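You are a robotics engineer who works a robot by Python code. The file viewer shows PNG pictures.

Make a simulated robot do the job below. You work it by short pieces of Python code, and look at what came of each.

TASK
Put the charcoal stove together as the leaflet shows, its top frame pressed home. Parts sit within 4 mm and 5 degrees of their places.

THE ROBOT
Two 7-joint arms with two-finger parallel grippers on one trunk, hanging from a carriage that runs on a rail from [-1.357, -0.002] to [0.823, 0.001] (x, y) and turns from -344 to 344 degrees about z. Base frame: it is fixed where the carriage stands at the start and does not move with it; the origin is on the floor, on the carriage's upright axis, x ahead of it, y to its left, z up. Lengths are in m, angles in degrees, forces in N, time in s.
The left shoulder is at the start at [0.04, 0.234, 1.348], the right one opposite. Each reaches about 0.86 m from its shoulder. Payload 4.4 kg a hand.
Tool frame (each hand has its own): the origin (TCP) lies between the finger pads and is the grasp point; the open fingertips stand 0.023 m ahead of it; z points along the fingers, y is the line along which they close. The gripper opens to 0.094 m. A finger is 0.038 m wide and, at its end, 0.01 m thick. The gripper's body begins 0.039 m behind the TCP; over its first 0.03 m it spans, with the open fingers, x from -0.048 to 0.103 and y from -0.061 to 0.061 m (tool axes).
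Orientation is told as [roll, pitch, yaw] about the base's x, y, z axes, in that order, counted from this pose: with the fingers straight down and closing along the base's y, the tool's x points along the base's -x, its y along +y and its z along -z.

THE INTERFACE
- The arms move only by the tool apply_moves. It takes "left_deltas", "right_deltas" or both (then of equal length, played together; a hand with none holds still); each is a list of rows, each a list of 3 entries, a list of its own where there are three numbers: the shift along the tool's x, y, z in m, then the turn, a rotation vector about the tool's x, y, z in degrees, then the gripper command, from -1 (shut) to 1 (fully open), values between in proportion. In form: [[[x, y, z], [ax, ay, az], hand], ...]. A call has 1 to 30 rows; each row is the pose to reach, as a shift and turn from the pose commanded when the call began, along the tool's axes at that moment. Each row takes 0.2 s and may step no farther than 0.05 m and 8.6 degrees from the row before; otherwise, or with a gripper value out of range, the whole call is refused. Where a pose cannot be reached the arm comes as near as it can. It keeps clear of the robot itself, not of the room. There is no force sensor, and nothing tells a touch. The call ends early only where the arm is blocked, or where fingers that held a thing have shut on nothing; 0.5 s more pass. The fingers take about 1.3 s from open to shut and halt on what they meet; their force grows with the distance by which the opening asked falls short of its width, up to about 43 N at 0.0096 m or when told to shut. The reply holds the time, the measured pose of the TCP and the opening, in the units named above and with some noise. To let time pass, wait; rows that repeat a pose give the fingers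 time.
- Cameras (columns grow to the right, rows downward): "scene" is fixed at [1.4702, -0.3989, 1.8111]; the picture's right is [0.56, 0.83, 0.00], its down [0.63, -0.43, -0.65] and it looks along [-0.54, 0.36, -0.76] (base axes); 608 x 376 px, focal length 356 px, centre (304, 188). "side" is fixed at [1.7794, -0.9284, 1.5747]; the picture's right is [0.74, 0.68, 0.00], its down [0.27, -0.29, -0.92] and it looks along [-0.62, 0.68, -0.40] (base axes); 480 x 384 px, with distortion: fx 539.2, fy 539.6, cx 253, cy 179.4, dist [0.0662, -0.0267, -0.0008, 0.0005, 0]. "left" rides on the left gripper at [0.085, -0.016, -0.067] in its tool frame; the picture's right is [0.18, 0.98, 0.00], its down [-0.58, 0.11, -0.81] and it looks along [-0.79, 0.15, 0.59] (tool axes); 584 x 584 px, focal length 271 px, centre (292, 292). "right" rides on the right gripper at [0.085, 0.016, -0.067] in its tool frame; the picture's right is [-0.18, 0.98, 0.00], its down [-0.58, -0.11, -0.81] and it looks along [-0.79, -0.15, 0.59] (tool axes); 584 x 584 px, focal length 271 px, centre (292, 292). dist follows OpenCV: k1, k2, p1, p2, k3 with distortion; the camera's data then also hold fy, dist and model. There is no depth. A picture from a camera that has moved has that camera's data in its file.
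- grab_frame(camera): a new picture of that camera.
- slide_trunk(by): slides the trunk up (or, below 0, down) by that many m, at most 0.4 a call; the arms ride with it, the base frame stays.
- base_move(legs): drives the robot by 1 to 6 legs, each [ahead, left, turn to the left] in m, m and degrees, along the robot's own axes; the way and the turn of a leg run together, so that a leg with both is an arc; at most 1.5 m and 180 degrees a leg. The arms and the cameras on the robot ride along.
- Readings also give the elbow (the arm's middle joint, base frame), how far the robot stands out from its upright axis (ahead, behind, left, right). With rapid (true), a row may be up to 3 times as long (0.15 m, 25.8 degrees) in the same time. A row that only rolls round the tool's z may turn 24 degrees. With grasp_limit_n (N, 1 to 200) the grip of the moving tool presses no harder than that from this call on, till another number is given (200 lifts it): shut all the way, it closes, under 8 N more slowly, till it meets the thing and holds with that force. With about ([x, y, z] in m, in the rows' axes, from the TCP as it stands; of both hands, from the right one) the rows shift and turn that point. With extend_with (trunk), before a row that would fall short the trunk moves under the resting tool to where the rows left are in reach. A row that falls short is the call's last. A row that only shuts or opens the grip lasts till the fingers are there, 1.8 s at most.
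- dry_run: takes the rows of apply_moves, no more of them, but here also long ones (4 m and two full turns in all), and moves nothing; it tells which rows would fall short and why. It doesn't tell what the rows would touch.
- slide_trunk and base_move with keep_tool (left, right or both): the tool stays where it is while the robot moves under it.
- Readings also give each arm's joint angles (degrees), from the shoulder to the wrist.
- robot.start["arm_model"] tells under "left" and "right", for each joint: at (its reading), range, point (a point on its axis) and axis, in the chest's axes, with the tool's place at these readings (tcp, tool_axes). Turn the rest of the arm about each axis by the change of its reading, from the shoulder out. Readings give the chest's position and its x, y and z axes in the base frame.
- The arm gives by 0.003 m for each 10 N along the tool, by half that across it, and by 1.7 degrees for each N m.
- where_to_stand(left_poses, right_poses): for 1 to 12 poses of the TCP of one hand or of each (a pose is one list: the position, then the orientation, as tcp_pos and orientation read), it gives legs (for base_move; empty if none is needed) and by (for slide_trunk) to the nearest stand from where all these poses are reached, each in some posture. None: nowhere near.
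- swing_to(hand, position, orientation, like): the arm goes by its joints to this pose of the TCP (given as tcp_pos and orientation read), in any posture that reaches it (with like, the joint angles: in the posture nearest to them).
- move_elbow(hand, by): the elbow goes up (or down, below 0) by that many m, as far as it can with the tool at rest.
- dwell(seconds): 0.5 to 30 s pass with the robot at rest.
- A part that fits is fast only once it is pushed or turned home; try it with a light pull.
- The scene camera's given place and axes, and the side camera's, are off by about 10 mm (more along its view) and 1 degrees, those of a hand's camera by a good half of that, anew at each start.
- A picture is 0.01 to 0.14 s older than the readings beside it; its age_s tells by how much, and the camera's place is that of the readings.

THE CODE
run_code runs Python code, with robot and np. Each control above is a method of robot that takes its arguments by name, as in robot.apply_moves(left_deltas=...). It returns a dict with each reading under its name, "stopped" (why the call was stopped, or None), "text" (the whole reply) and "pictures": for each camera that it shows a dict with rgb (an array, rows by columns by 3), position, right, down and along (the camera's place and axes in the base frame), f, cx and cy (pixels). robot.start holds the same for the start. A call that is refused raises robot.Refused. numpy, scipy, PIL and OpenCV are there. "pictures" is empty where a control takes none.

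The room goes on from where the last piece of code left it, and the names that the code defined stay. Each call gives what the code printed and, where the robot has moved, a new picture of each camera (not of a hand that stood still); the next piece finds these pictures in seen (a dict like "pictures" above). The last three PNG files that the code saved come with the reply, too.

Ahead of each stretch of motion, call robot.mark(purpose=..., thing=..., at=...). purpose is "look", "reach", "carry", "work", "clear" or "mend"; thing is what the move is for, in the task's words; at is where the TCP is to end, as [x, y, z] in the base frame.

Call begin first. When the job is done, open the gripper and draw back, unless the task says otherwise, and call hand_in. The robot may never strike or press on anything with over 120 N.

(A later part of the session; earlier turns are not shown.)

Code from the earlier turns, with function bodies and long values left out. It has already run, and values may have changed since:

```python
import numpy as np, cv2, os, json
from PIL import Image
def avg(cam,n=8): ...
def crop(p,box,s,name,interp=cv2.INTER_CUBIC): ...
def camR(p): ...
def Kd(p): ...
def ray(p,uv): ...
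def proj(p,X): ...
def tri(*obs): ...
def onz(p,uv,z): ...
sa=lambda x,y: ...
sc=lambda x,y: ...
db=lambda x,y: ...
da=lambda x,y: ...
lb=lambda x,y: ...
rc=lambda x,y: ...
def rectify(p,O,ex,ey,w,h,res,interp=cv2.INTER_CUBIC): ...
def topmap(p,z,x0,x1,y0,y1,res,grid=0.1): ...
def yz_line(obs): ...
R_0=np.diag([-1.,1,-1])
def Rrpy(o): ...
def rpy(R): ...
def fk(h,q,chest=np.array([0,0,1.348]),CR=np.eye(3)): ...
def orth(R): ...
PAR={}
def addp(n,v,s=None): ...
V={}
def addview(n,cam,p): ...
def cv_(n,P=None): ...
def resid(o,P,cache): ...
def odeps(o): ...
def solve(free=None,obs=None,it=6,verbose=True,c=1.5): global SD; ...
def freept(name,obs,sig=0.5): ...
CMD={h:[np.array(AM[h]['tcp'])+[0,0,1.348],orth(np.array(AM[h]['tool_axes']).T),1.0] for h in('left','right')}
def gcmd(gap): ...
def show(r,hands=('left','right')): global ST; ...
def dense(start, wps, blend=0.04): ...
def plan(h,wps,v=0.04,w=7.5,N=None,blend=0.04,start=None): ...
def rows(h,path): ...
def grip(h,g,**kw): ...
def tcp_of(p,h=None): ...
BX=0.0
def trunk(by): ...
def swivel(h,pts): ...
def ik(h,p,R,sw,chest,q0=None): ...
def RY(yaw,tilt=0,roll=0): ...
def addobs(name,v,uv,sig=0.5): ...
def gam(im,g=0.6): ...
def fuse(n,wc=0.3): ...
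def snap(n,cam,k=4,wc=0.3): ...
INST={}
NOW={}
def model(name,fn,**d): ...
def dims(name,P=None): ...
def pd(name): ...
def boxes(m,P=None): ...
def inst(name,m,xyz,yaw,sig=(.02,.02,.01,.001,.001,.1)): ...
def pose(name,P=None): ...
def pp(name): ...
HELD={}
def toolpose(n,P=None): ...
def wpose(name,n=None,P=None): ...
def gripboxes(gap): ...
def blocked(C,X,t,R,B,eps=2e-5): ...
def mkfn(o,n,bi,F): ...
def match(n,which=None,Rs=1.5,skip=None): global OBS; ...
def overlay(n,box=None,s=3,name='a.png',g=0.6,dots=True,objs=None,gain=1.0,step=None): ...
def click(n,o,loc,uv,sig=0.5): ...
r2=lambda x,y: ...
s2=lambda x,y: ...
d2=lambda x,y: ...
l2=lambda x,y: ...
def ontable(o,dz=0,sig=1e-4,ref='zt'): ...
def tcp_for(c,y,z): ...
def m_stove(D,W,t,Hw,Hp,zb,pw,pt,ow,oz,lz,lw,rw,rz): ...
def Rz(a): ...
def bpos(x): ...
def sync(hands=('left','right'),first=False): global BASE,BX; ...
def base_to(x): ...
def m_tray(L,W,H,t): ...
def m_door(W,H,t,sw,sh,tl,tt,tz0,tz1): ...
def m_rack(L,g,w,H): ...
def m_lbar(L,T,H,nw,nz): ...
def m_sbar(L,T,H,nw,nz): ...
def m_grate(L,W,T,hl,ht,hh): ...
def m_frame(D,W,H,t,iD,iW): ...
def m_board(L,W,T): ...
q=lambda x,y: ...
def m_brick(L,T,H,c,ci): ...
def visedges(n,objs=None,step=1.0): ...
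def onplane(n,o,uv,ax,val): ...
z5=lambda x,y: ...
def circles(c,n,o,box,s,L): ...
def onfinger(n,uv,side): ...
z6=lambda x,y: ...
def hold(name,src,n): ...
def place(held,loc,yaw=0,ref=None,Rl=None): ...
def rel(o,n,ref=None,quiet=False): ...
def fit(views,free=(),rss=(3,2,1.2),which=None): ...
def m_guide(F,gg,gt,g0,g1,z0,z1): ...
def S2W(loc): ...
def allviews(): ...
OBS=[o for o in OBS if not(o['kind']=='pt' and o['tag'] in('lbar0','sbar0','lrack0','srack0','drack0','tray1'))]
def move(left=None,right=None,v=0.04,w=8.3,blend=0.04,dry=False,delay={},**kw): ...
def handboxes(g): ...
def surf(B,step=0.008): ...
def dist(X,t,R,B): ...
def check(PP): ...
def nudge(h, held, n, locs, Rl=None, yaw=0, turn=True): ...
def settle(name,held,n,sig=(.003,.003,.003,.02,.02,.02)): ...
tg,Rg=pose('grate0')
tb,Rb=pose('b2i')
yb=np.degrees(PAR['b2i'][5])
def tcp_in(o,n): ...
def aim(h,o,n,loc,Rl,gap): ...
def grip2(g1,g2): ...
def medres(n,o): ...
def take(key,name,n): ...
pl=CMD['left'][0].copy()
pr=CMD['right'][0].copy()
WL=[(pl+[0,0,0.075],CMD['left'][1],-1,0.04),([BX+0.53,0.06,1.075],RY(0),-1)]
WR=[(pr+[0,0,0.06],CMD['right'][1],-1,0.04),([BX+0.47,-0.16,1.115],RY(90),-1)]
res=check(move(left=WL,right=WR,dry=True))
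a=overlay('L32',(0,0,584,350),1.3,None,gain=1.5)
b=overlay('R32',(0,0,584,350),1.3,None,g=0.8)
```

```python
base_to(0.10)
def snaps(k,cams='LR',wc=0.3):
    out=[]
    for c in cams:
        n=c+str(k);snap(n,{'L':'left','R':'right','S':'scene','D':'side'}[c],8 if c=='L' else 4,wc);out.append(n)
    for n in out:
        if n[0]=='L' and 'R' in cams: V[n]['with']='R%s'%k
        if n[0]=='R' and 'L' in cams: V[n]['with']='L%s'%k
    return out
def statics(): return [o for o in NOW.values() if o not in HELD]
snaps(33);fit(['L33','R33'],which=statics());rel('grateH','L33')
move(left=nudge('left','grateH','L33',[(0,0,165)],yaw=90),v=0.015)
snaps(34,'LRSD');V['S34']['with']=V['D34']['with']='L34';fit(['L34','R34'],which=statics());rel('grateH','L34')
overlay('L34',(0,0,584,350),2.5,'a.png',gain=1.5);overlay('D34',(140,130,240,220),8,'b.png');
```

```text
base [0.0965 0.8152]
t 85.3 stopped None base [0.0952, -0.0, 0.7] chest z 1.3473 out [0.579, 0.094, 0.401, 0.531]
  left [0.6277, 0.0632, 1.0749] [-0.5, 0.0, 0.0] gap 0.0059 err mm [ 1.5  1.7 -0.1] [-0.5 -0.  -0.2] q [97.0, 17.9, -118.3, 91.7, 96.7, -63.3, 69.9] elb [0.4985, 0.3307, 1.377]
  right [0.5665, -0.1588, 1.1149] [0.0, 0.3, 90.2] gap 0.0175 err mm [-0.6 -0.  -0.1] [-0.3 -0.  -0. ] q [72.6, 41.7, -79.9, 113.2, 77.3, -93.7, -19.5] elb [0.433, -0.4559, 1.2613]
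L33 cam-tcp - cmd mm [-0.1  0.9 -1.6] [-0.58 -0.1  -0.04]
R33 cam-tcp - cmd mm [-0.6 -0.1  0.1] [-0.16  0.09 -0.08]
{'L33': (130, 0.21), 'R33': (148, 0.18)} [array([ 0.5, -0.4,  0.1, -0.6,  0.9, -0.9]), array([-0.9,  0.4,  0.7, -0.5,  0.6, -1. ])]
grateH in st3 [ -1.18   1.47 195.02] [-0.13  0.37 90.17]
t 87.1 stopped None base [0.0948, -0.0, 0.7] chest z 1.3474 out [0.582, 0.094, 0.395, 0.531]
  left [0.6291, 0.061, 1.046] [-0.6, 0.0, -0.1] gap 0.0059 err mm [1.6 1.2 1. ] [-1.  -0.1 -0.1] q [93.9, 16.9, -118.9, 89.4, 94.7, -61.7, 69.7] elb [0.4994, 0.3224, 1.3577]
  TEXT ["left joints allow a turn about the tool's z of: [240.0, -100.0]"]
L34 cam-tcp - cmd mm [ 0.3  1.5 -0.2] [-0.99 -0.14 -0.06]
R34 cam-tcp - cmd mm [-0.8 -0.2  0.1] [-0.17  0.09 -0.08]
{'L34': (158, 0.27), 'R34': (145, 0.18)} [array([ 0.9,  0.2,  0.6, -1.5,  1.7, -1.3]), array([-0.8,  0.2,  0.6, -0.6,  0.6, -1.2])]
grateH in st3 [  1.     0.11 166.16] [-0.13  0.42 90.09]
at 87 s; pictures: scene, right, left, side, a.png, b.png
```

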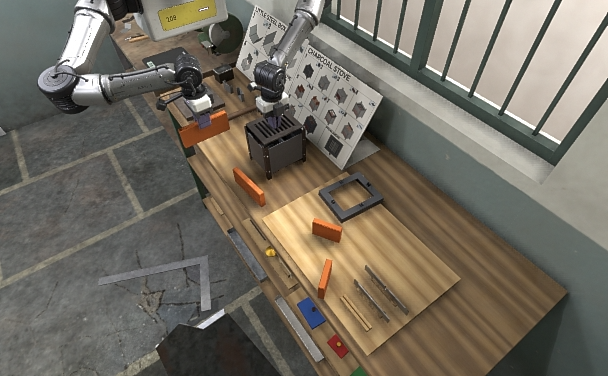

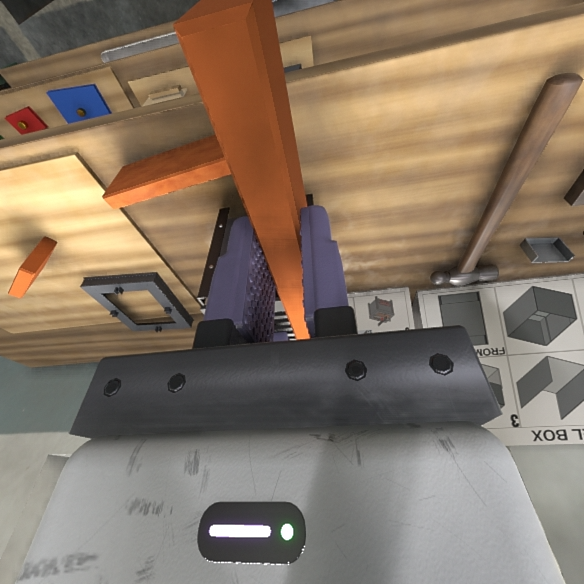

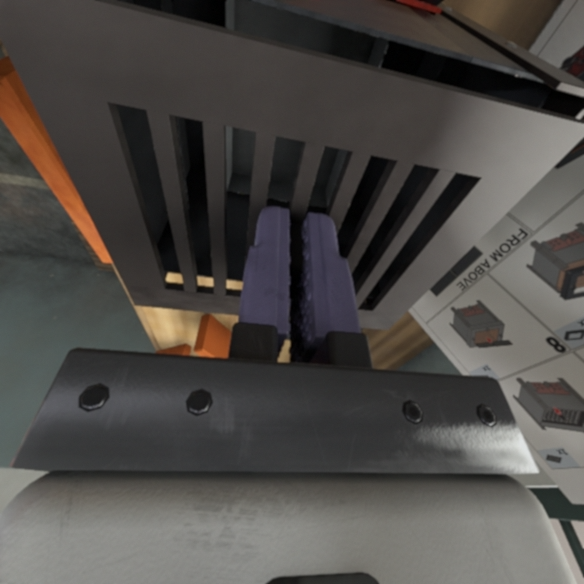

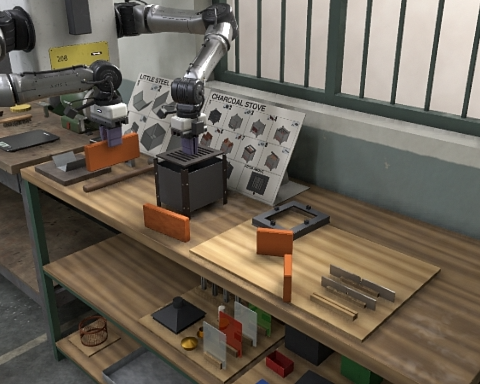

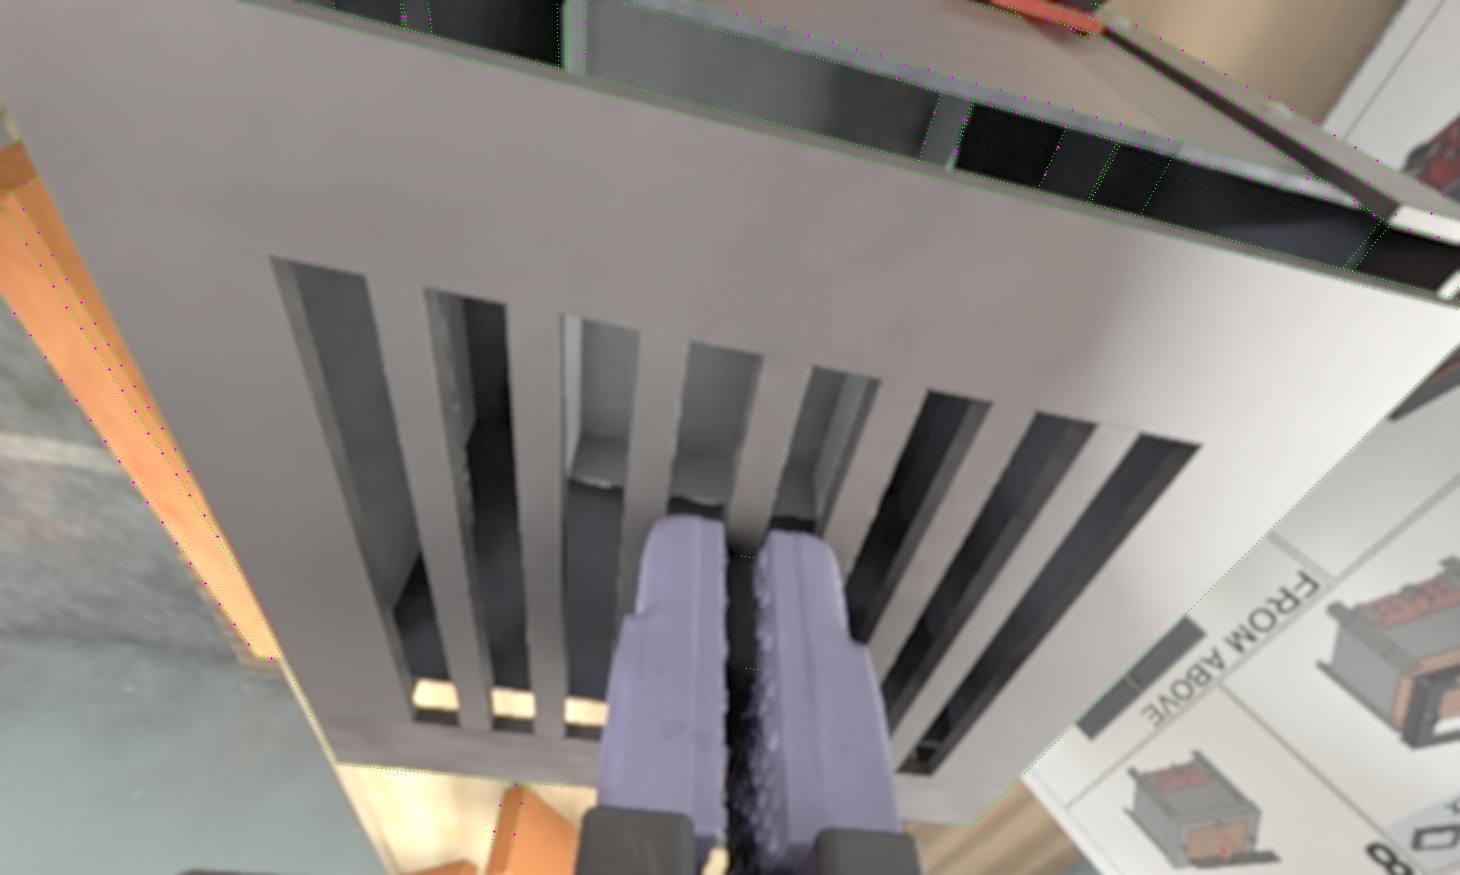

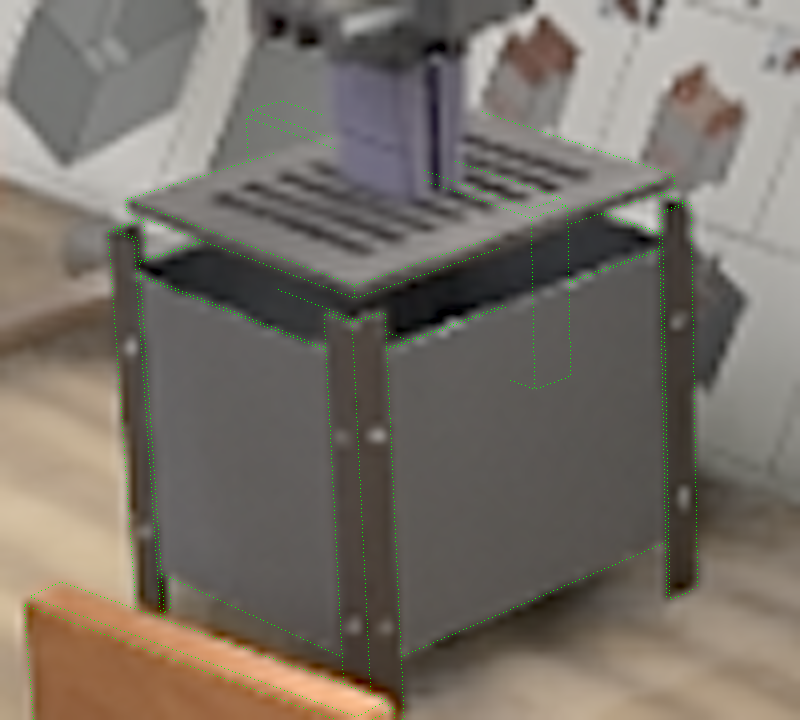

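```python
def wpose(name,n=None,P=None):
    t,R=pose(name,P)
    if name in HELD:
        h=HELD[name];m=h[0].upper()+n[1:]
        if m in V: T,Q=toolpose(m,P)
        else: T,Q=np.array(V[n]['st'][h+'_tcp_pos']),Rrpy(V[n]['st'][h+'_orientation'])
        Q=Q@R_0;return T+Q@t,Q@R
    return t,R
move(left=nudge('left','grateH','L34',[(0,0,148)],yaw=90,turn=False),v=0.01)
snaps(35,'L');fit(['L35'],['grateH']);rel('grateH','L35');pp('grateH')
overlay('L35',(0,0,584,350),2.5,'a.png',gain=1.5);
```

```text
t 88.4 stopped None base [0.0948, -0.0, 0.7] chest z 1.3473 out [0.581, 0.094, 0.393, 0.531]
  left [0.6288, 0.0597, 1.0271] [-0.6, 0.0, 0.0] gap 0.0059 err mm [ 2.3 -0.   0.3] [-1.  -0.1 -0. ] q [91.9, 16.4, -119.4, 88.2, 93.3, -60.7, 69.8] elb [0.5028, 0.3191, 1.3427]
  TEXT ["left joints allow a turn about the tool's z of: [240.0, -100.0]"]
L35 cam-tcp - cmd mm [0.1 0.7 0.1] [-0.97 -0.22  0.09]
{'L35': (354, 0.2)} [array([ 1.2,  0.3,  0.5, -0.2,  1.1, -0.5])]
grateH in st3 [  0.11  -0.4  147.47] [-0.04  0.32 90.17]
grateH [ 0.0005 -0.0006 -0.0296] [ 0.01 -0.29 90.05] sd [0.02 0.09 0.03] [0.04 0.08 0.03]
at 88 s; pictures: scene, left, side, a.png
```

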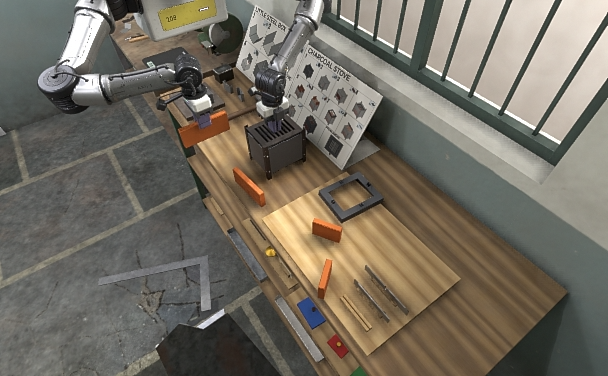

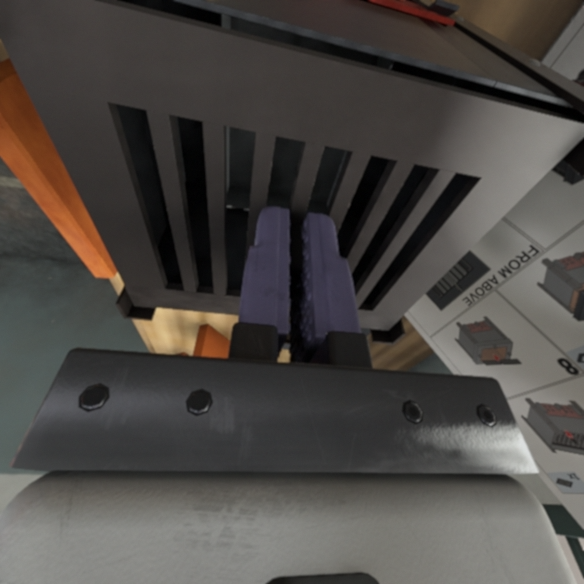

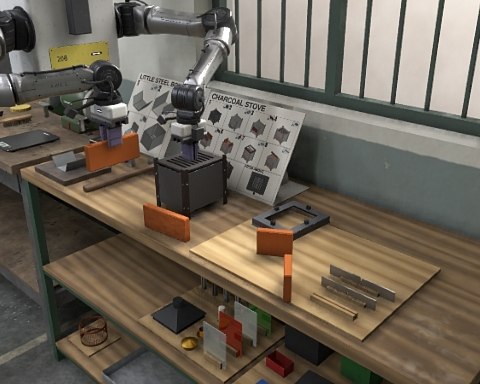

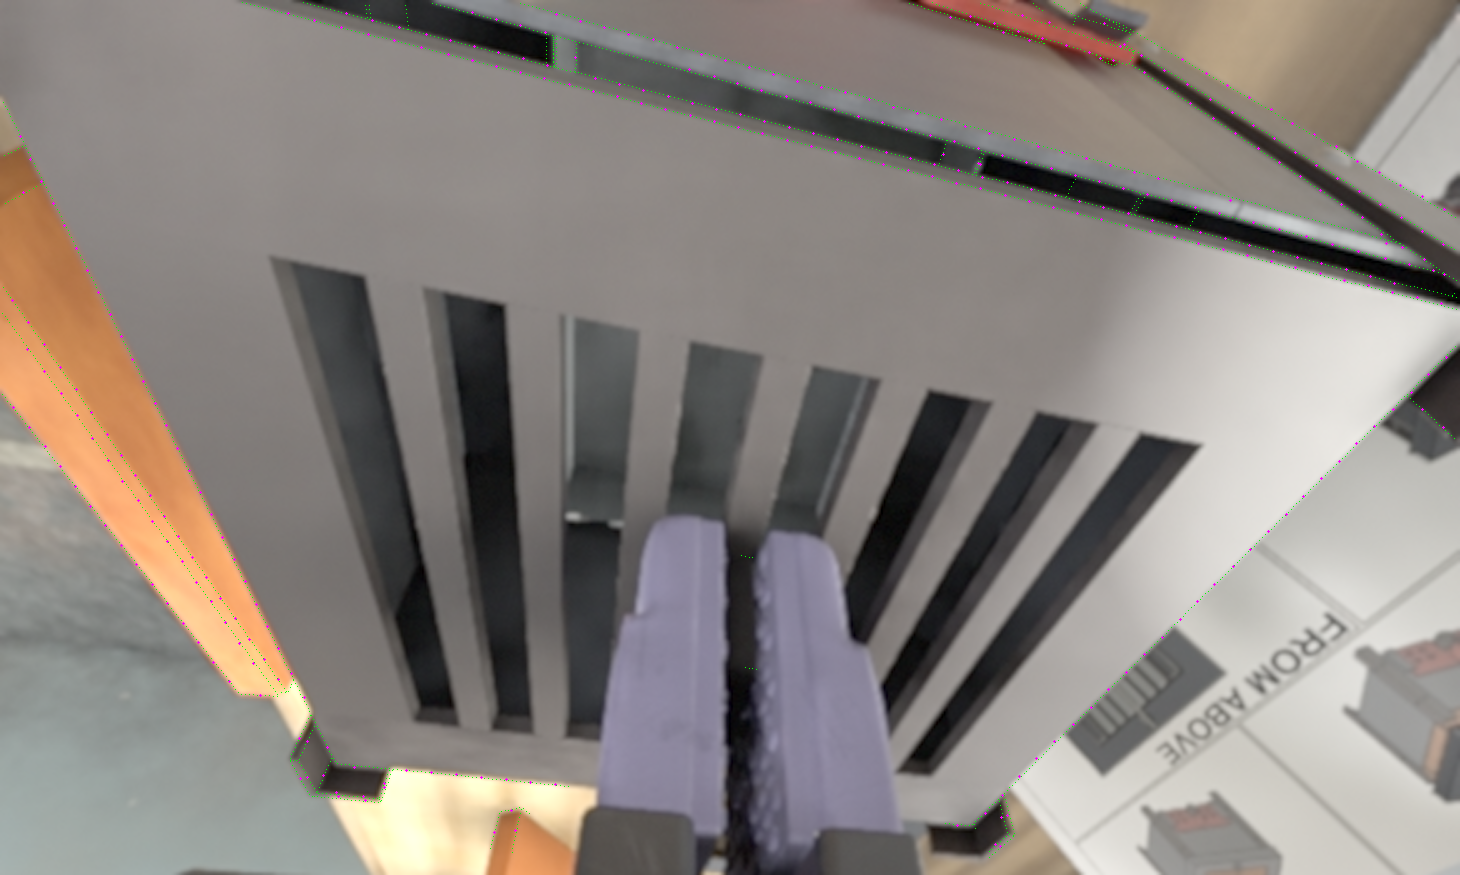

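```python
move(left=nudge('left','grateH','L35',[(0,-0.2,138)],yaw=90,turn=False),v=0.008)
snaps(36,'L',wc=0);fit(['L36']);l,_=rel('grateH','L36');print(medres('L36','grateH'),medres('L36','st3'))
assert l[2]<0.1405 and medres('L36','grateH')<0.4
move(left=nudge('left','grateH','L36',[(0,0,83.4)],yaw=90,turn=False),v=0.014)
snaps(37,'L',wc=0);fit(['L37']);rel('grateH','L37');print(medres('L37','grateH'),medres('L37','st3'))
overlay('L37',(0,0,584,350),2.5,'a.png',gain=1.5);
```

```text
t 89.5 stopped None base [0.0948, -0.0, 0.7] chest z 1.3473 out [0.581, 0.094, 0.391, 0.532]
  left [0.6286, 0.0596, 1.018] [-0.5, 0.0, 0.0] gap 0.0059 err mm [ 2.2 -0.3  0.6] [-0.9 -0.1 -0. ] q [90.9, 16.1, -119.7, 87.5, 92.6, -60.1, 69.8] elb [0.4997, 0.3168, 1.338]
  TEXT ["left joints allow a turn about the tool's z of: [240.0, -100.0]"]
L36 cam-tcp - cmd mm [ 0.6 -0.1 -0.5] [-0.87 -0.06  0.03]
{'L36': (417, 0.24)} [array([ 1.6, -0.3,  0.3, -1. ,  1.4, -1.6])]
grateH in st3 [  0.02  -0.71 137.82] [-0.02  0.27 90.19]
0.4991792186774634 0.16196098956449614
Traceback (most recent call last):
  File "code47", line 4, in <module>
    assert l[2]<0.1405 and medres('L36','grateH')<0.4
           ^^^^^^^^^^^^^^^^^^^^^^^^^^^^^^^^^^^^^^^^^^
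AssertionError
at 90 s; pictures: scene, left, side
```

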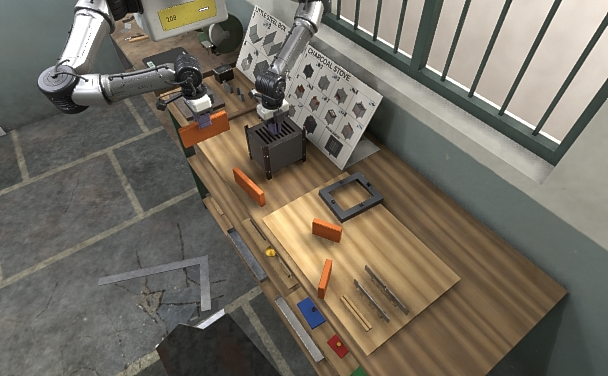

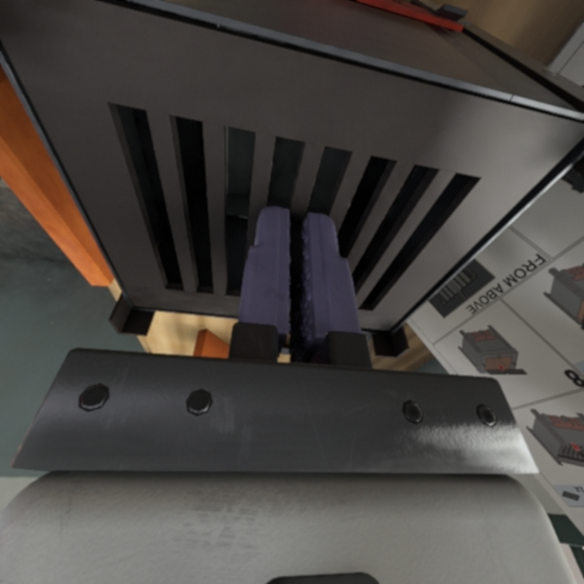

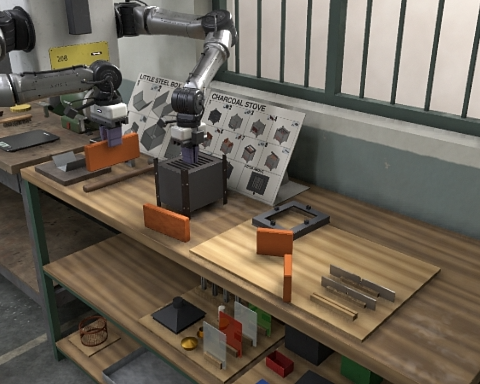

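```python
move(left=nudge('left','grateH','L36',[(0,0,83.4)],yaw=90,turn=False),v=0.014)
snaps(37,'L',wc=0);fit(['L37']);rel('grateH','L37');print(medres('L37','grateH'),medres('L37','st3'))
overlay('L37',(0,0,584,350),2.5,'a.png',gain=1.5);
```

```text
t 91.4 stopped None base [0.0948, -0.0, 0.7] chest z 1.3476 out [0.581, 0.094, 0.379, 0.531]
  left [0.6285, 0.0589, 0.9639] [-0.1, 0.0, 0.1] gap 0.0059 err mm [ 2.2 -1.8  1. ] [-0.5 -0.1  0.1] q [85.7, 13.8, -121.8, 82.3, 90.0, -56.8, 69.1] elb [0.5045, 0.3026, 1.3047]
  TEXT ["left joints allow a turn about the tool's z of: [240.0, -100.0]"]
L37 cam-tcp - cmd mm [ 1.5 -0.6  0.9] [-0.43 -0.23  0.04]
{'L37': (98, 0.41)} [array([-1. , -0. , -0.8,  1. , -1. , -0. ])]
grateH in st3 [-0.13 -3.85 84.77] [ 0.   -0.12 90.07]
0.20045569268287577 0.40201969460395176
at 91 s; pictures: scene, left, side, a.png
```

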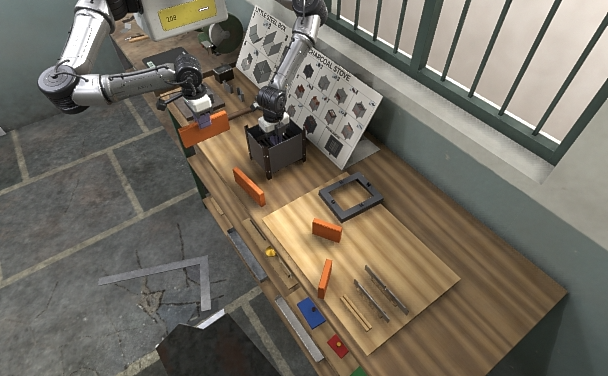

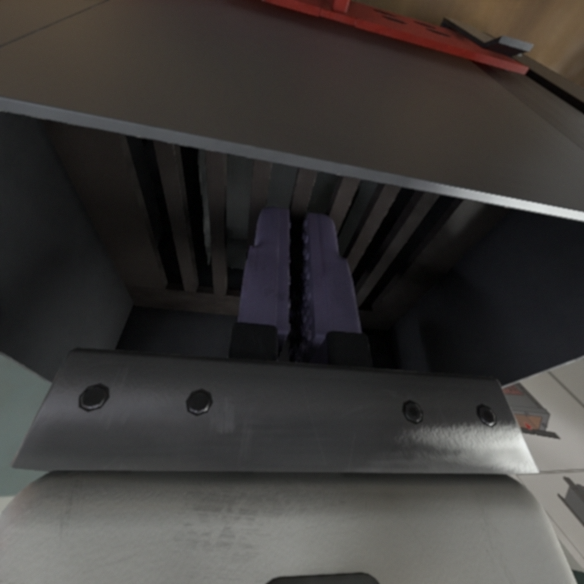

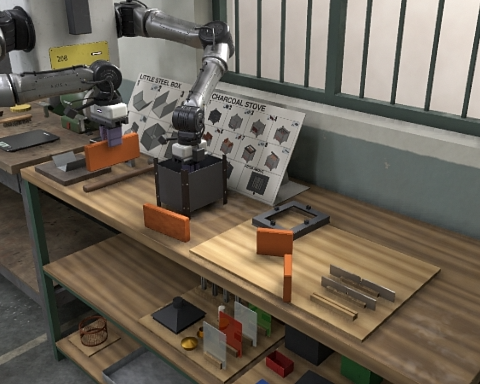

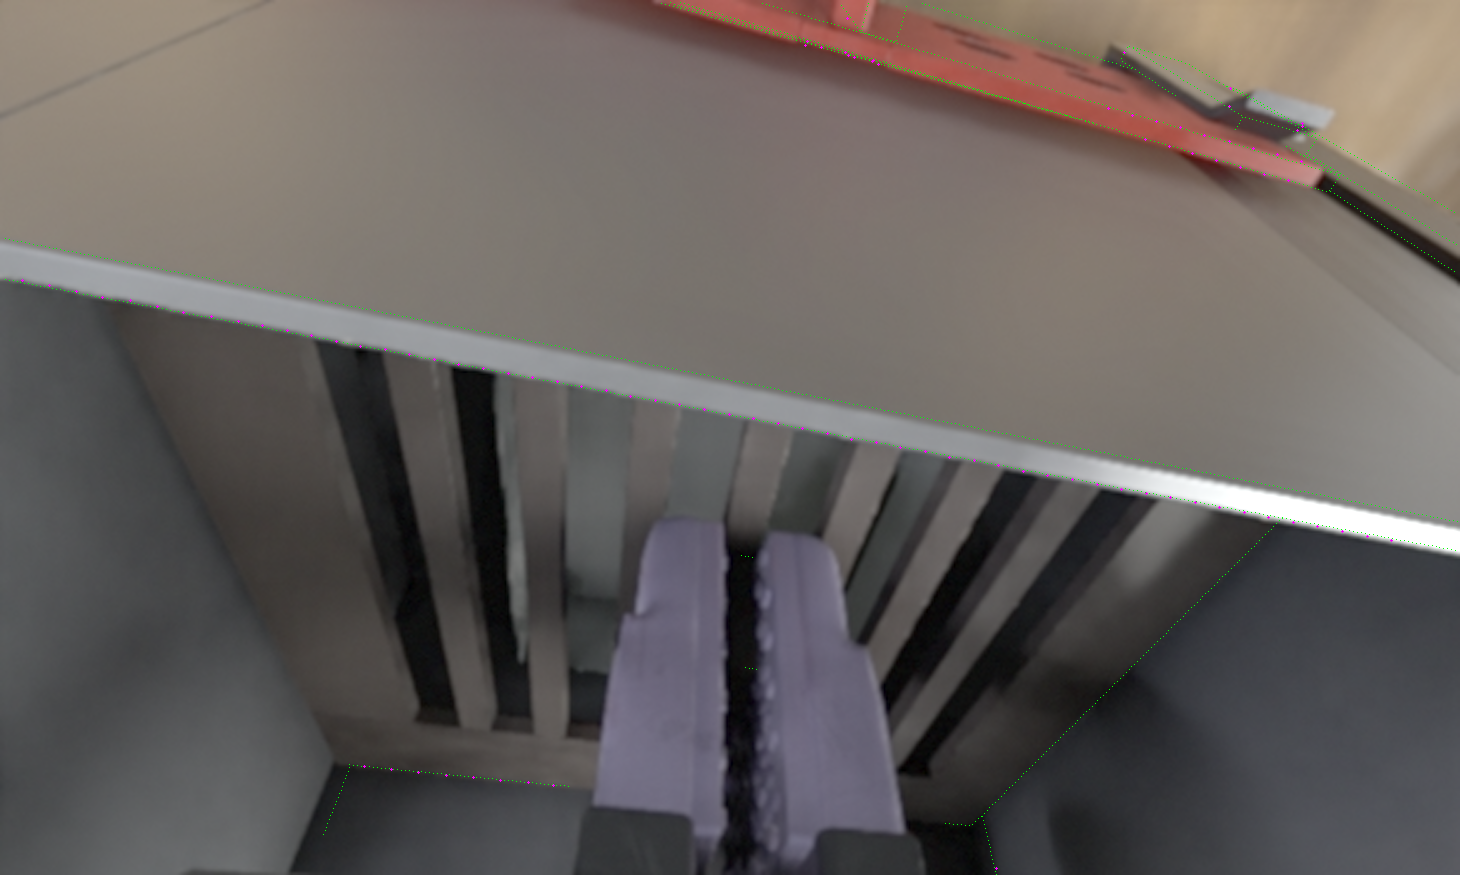

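```python
OBS=[o for o in OBS if o.get('view')!='L37']
robot.mark(purpose='clear',thing='grate',at=[0.77,0.22,1.10])
grip('left',gcmd(0.024))
inst('grate1','grate',S2W([0,-0.0008,0.0834]),90,(.002,.002,.002,.01,.01,.01));NOW['grate']='grate1'
p=CMD['left'][0].copy()
Pb,Qb=place('b2H',[-0.054,0,0.166],90)
WL=[(p+[0,0,0.105],RY(0),gcmd(0.03),0.035),([0.77,0.22,1.10],RY(5),gcmd(0.045))]
WR=[(Pb+[0,-0.015,0.018],Qb,-1,0.015),(Pb,Qb,-1)]
PPl=plan('left',WL,0.04,8.3);res=check({'left':PPl})
move(left=WL)
robot.mark(purpose='carry',thing='long brick',at=(Pb+[0,0,-0.077]).tolist())
res=check(move(right=WR,dry=True,v=0.035))
move(right=WR,v=0.035)
def restove(name):
    old=NOW['stove'];inst(name,'stove',PAR[old][:3],np.degrees(PAR[old][5]),(.003,.003,.0001,.0003,.0003,.02));NOW['stove']=name
    for k in('guide','door','tray'): NOW.pop(k,None)
restove('st4')
snaps(38,'RSD');V['S38']['objs']=V['D38']['objs']=['st4','b2H','b1i']
fit(['R38','S38','D38'],['st4','b2H','grate1']);pp('st4');pp('b2H');rel('b2H','R38');rel('grate1','R38')
overlay('R38',(0,0,584,350),2.5,'a.png',gain=1.3);
```

```text
t 92.3 stopped None base [0.0948, -0.0, 0.7] chest z 1.3476 out [0.582, 0.094, 0.378, 0.531]
  left [0.6289, 0.0584, 0.9638] [-0.1, 0.0, 0.1] gap 0.0237 err mm [ 2.6 -2.3  0.9] [-0.5 -0.1  0.1] q [85.6, 13.7, -121.8, 82.3, 90.0, -56.8, 69.1] elb [0.5026, 0.3036, 1.3022]
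  TEXT ["left joints allow a turn about the tool's z of: [240.0, -100.0]"]
near: {'left/st3': (23.9, 0), 'left/grate1': (7.6, 0)} of 11
t 95.2 stopped None base [0.0948, -0.0, 0.7] chest z 1.3468 out [0.731, 0.094, 0.434, 0.532]
  left [0.773, 0.2199, 1.0995] [-0.4, 0.2, 4.9] gap 0.0459 err mm [ 3.  -0.1 -0.5] [-0.4  0.2 -0.1] q [93.5, 22.5, -115.2, 57.7, 106.6, -71.7, 35.9] elb [0.4905, 0.3574, 1.3555]
  TEXT ["left joints allow a turn about the tool's z of: [210.0, -140.0]"]
9 rows; dry: every row is in reach
near: {'b2H/st3': (7.0, 8)} of 9
t 97.5 stopped None base [0.0948, -0.0, 0.7] chest z 1.3471 out [0.731, 0.094, 0.433, 0.327]
  right [0.5746, 0.0595, 1.0946] [-0.2, -0.1, 89.7] gap 0.0175 err mm [ 0.1  0.2 -1.6] [-0.2 -0.3 -0.2] q [73.0, 9.5, -83.2, 92.6, 73.2, -94.4, -7.6] elb [0.5011, -0.2602, 1.239]
  TEXT ["right joints allow a turn about the tool's z of: [190.0, -160.0]"]
R38 cam-tcp - cmd mm [-1.2 -1.5  0.2] [-0.25 -0.25 -0.24]
{'R38': (402, 0.2), 'S38': (67, 0.11), 'D38': (89, 0.2)} [array([ 0. , -0. ,  0.4, -1. , -0.4, -0.9])]
st4 [0.6283 0.06   0.8498] [-0.01  0.01 -0.12] sd [0.14 0.13 0.08] [0.02 0.02 0.04]
b2H [ 0.0001  0.0001 -0.0799] [-0.02  0.21  0.17] sd [0.06 0.05 0.18] [0.04 0.06 0.04]
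b2H in st4 [-53.48  -1.51 165.55] [-0.27  0.09 89.85]
grate1 in st4 [ 0.27 -0.44 84.7 ] [-0.02 -0.02 90.18]
at 97 s; pictures: scene, right, left, side, a.png
```

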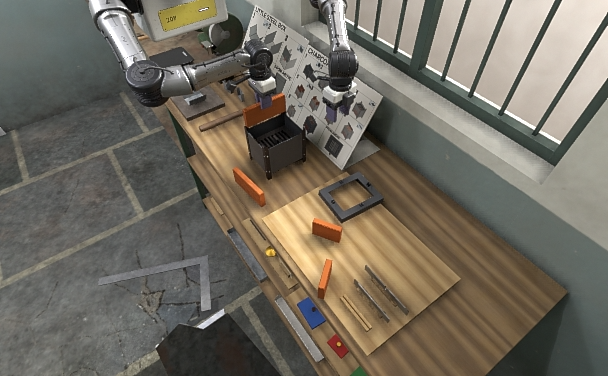

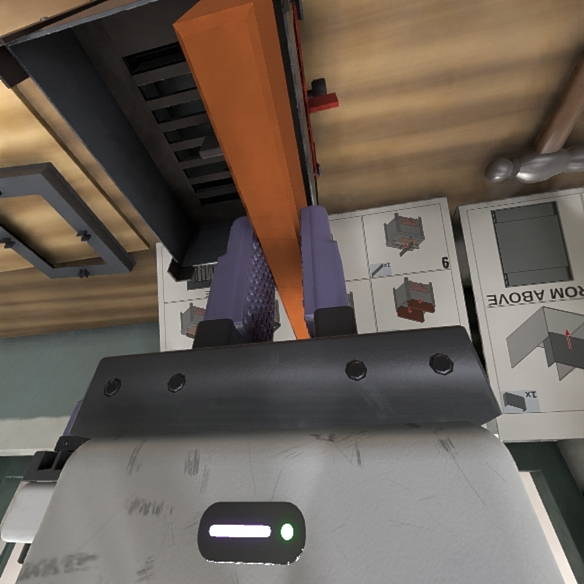

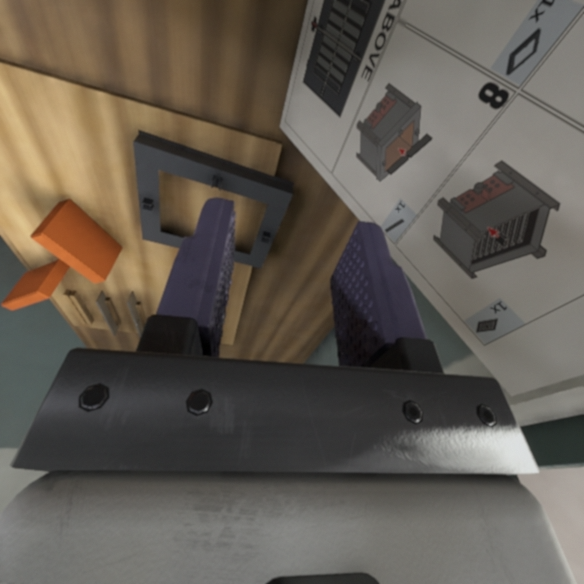

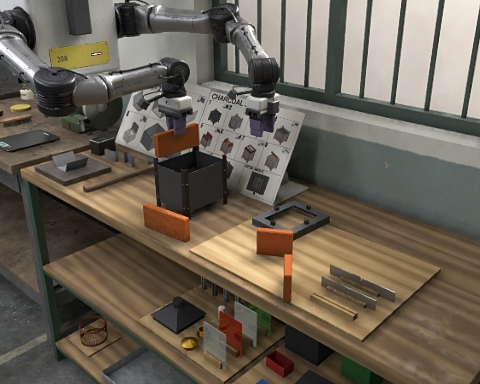

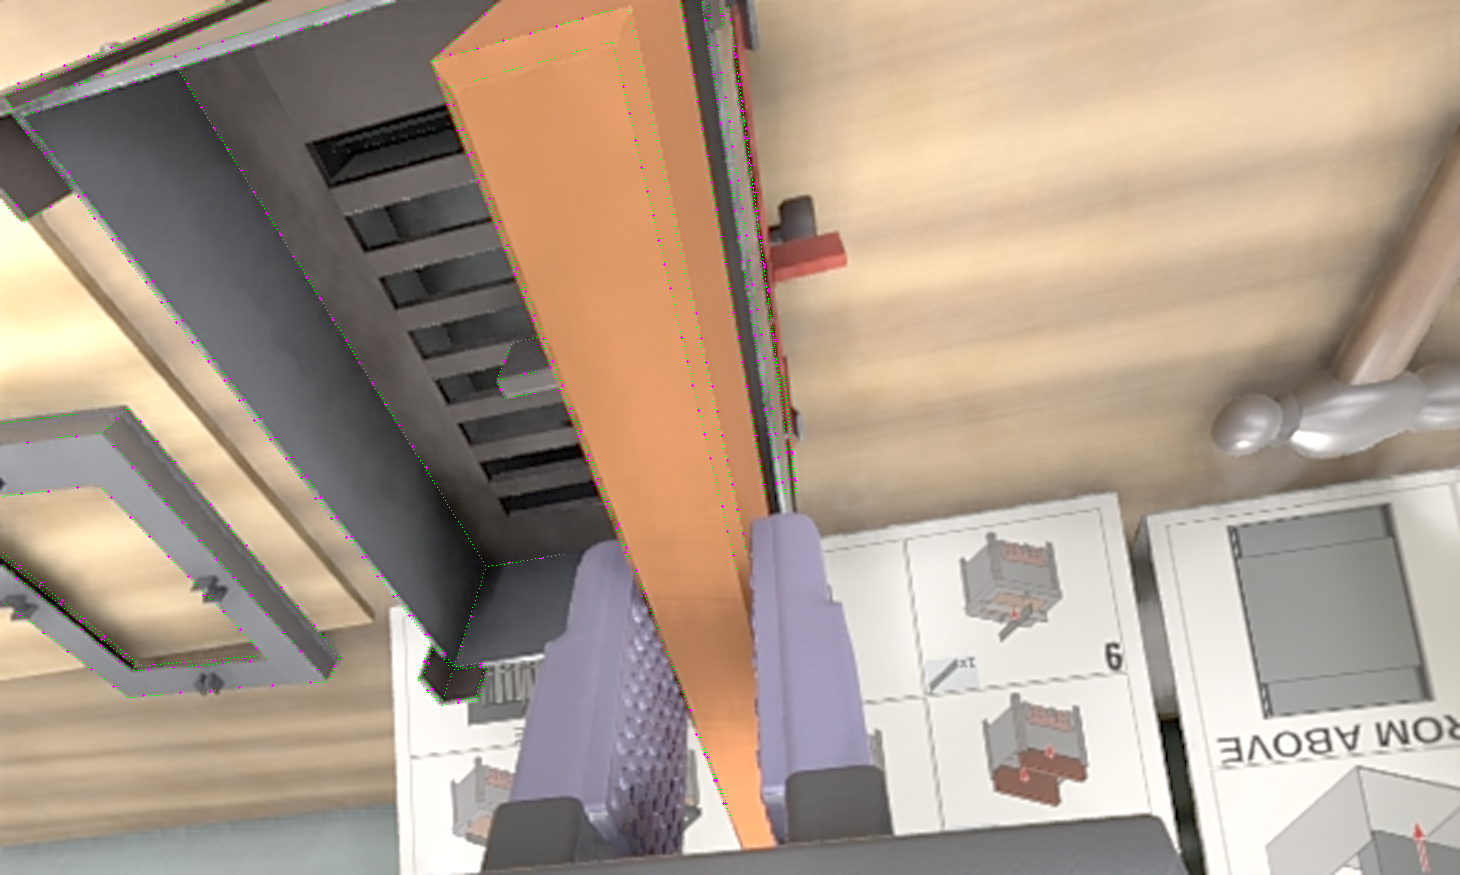

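```python
def glob(it=2): solve(it=it,c=2,verbose=False)
glob();pd('lbrick');pd('stove');pp('st4');pp('st3');rel('b2H','R38')
move(right=nudge('right','b2H','R38',[(-53.8,0,147.5)],yaw=90),v=0.01)
snaps(39,'R');fit(['R39']);rel('b2H','R39')
overlay('R39',(0,0,584,350),2.5,'a.png',gain=1.3);
```

```text
lbrick {'L': ((78.9), (0.0)), 'T': ((17.9), (0.0)), 'H': ((69.1), (0.0)), 'c': ((3.1), (0.0)), 'ci': ((1.6), (0.0))}
stove {'D': ((64.8), (0.0)), 'W': ((79.8), (0.0)), 't': ((1.6), (0.0)), 'Hw': ((144.4), (0.1)), 'Hp': ((159.6), (0.1)), 'zb': ((25.7), (0.0)), 'pw': ((15.1), (0.0)), 'pt': ((1.8), (0.0)), 'ow': ((47.1), (0.1)), 'oz': ((59.8), (0.0)), 'lz': ((83.5), (0.1)), 'lw': ((11.7), (0.0)), 'rw': ((47.1), (0.0)), 'rz': ((33.6), (0.1))}
st4 [0.6282 0.0595 0.8498] [-0.01  0.02 -0.15] sd [0.17 0.18 0.09] [0.02 0.02 0.04]
st3 [0.6284 0.0593 0.8497] [ 0.03  0.02 -0.09] sd [0.11 0.11 0.15] [0.01 0.01 0.02]
b2H in st4 [-53.52  -1.56 166.25] [-0.41  0.04 89.85]
t 98.8 stopped None base [0.0948, -0.0, 0.7] chest z 1.3471 out [0.731, 0.094, 0.434, 0.325]
  right [0.5744, 0.06, 1.0752] [0.3, -0.4, 89.7] gap 0.0175 err mm [-0.4 -0.8 -2.2] [ 0.1 -0.2 -0.3] q [71.4, 9.3, -84.0, 91.3, 72.0, -92.8, -8.4] elb [0.4995, -0.2585, 1.229]
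  TEXT ["right joints allow a turn about the tool's z of: [190.0, -160.0]"]
R39 cam-tcp - cmd mm [-0.4 -0.   0.3] [ 0.08 -0.29 -0.4 ]
{'R39': (387, 0.2)} [array([ 0.3,  0.4,  0.3, -1. , -0.7, -1.2])]
b2H in st4 [-53.78   0.49 147.63] [-0.   -0.28 89.84]
at 99 s; pictures: scene, right, side, a.png
```

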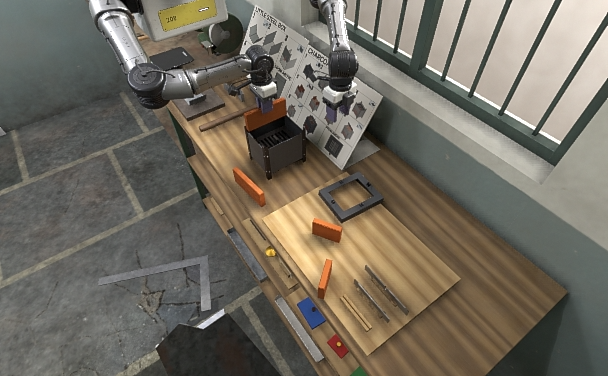

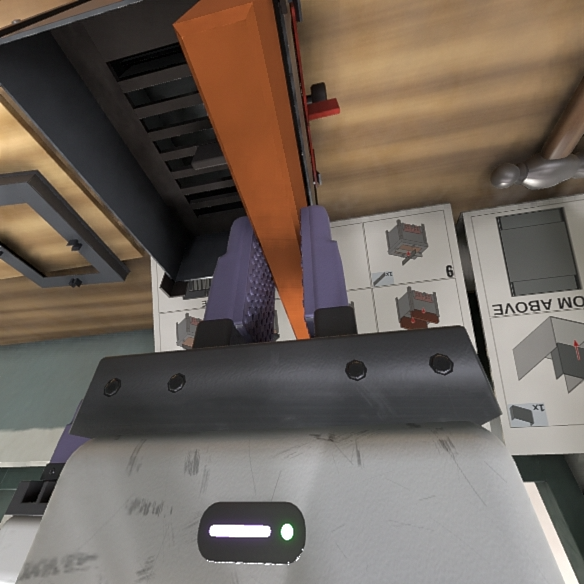

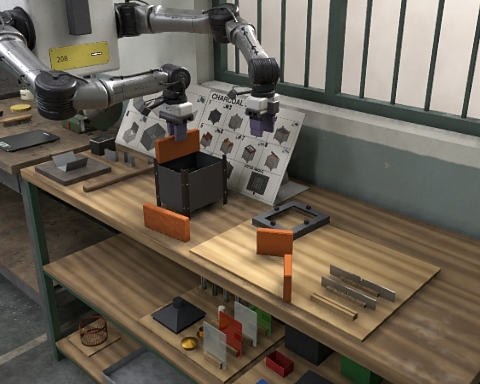

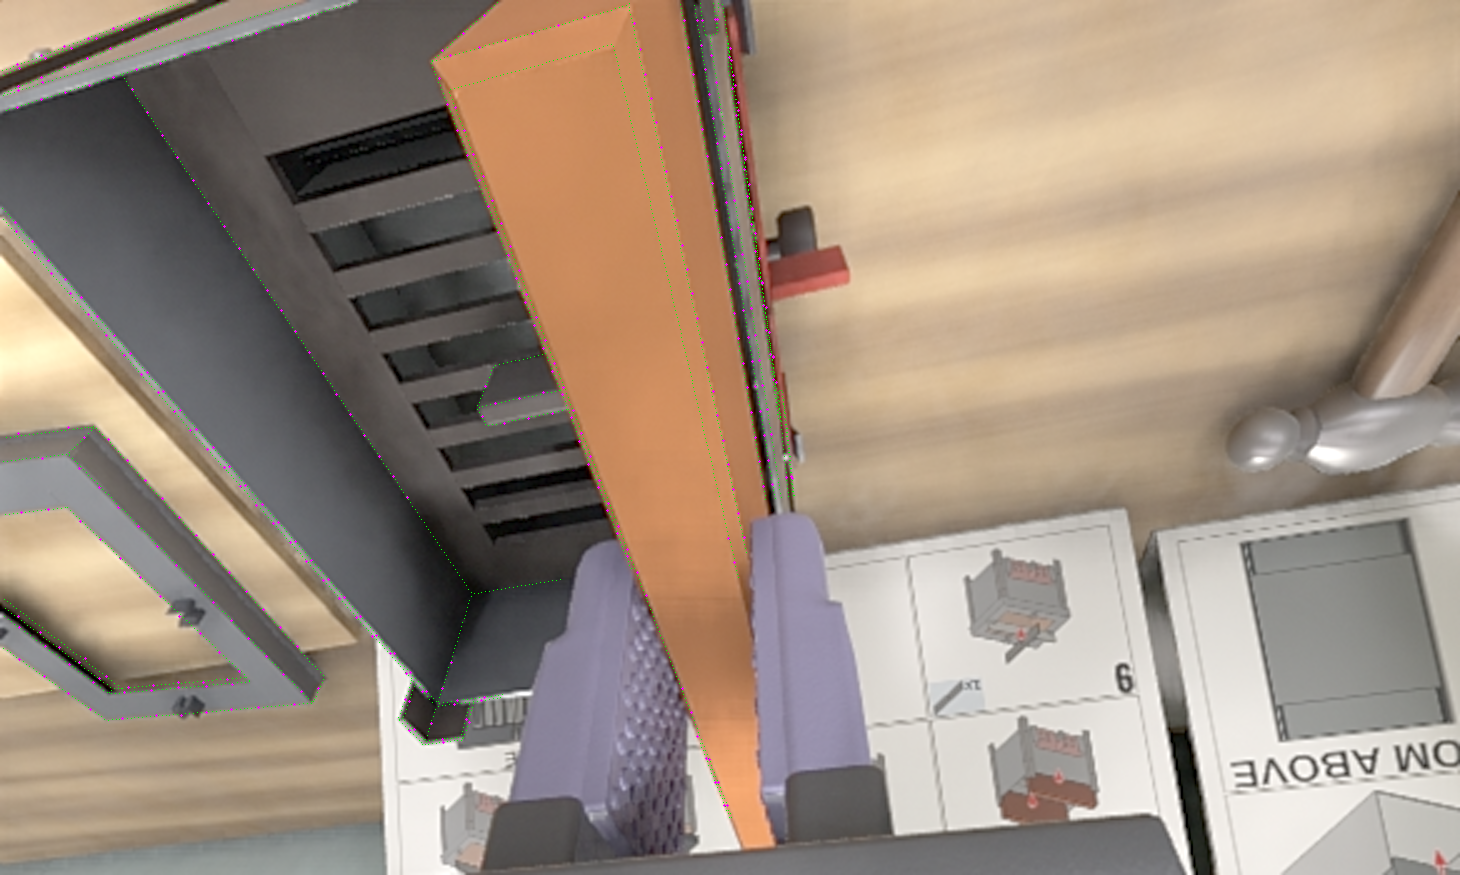

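```python
def slip(o,n):
    INST['tmp']=INST[o];HELD['tmp']=HELD[o];addp('tmp',PAR[o],(.002,.002,.002,.02,.02,.02));old=V[n]['objs'];V[n]['objs']=[x if x!=o else 'tmp' for x in old]
    global OBS
    for rs in(4,2,1.2): match(n,['tmp'],Rs=rs);solve(free=['tmp'],it=2,verbose=False)
    cnt=sum(len(x['uv']) for x in OBS if x['tag']=='tmp');m=medres(n,'tmp');OBS=[x for x in OBS if x['tag']!='tmp'];V[n]['objs']=old;d=PAR['tmp']-PAR[o]
    print('slip',np.round(d[:3]*1000,2),np.round(np.degrees(d[3:]),2),cnt,round(m,2));return np.abs(d[:3]).max()*1000,np.degrees(np.abs(d[3:]).max())
move(right=nudge('right','b2H','R39',[(-53.9,0.1,146),(-54.0,0.1,138)],yaw=90,turn=False),v=0.006)
snaps(40,'R',wc=0);fit(['R40'],which=statics());l,_=rel('b2H','R40');s=slip('b2H','R40')
assert l[2]<0.1402 and s[0]<1.2 and s[1]<0.7
move(right=nudge('right','b2H','R40',[(-55.0,0,100),(-55.3,0,89.2)],yaw=90),v=0.013)
snaps(41,'R',wc=0);fit(['R41'],which=statics());l,_=rel('b2H','R41');s=slip('b2H','R41')
overlay('R41',(0,0,584,350),2.5,'a.png',gain=1.3);
```

```text
t 100.0 stopped None base [0.0948, -0.0, 0.7] chest z 1.3471 out [0.731, 0.094, 0.434, 0.324]
  right [0.5745, 0.06, 1.0677] [0.2, -0.3, 89.6] gap 0.0175 err mm [-0.1 -0.4 -0.1] [-0.  -0.3 -0.4] q [70.6, 9.2, -84.5, 90.7, 71.2, -92.1, -8.7] elb [0.493, -0.2589, 1.2272]
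  TEXT ["right joints allow a turn about the tool's z of: [190.0, -160.0]"]
R40 cam-tcp - cmd mm [-0.4 -0.3 -0.5] [ 0.05 -0.27 -0.42]
{'R40': (233, 0.3)} [array([-0.2, -0.5, -0.1, -1.3,  1.2, -2. ])]
b2H in st4 [-53.8   -1.16 138.12] [ 0.01 -0.23 89.9 ]
slip [-0.06  0.15  0.35] [ 0.04  0.03 -0.  ] 112 0.14
t 101.7 stopped None base [0.0948, -0.0, 0.7] chest z 1.3472 out [0.731, 0.094, 0.433, 0.32]
  right [0.5744, 0.0612, 1.0189] [0.5, 0.0, 90.0] gap 0.0175 err mm [ 1.3 -0.7  0. ] [-0.1  0.  -0.1] q [67.0, 8.5, -86.9, 87.3, 67.8, -88.5, -10.8] elb [0.4903, -0.253, 1.2006]
  TEXT ["right joints allow a turn about the tool's z of: [200.0, -160.0]"]
R41 cam-tcp - cmd mm [ 0.1 -1.   1.1] [-0.01  0.05 -0.11]
{'R41': (256, 0.15)} [array([ 0.4,  0.3,  0.7, -1.5, -0.4, -1.2])]
b2H in st4 [-54.67   0.69  90.19] [ 0.28  0.04 90.2 ]
slip [-0.72  3.45  1.5 ] [ 2.71  0.46 -0.18] 105 0.16
at 102 s; pictures: scene, right, side, a.png
```

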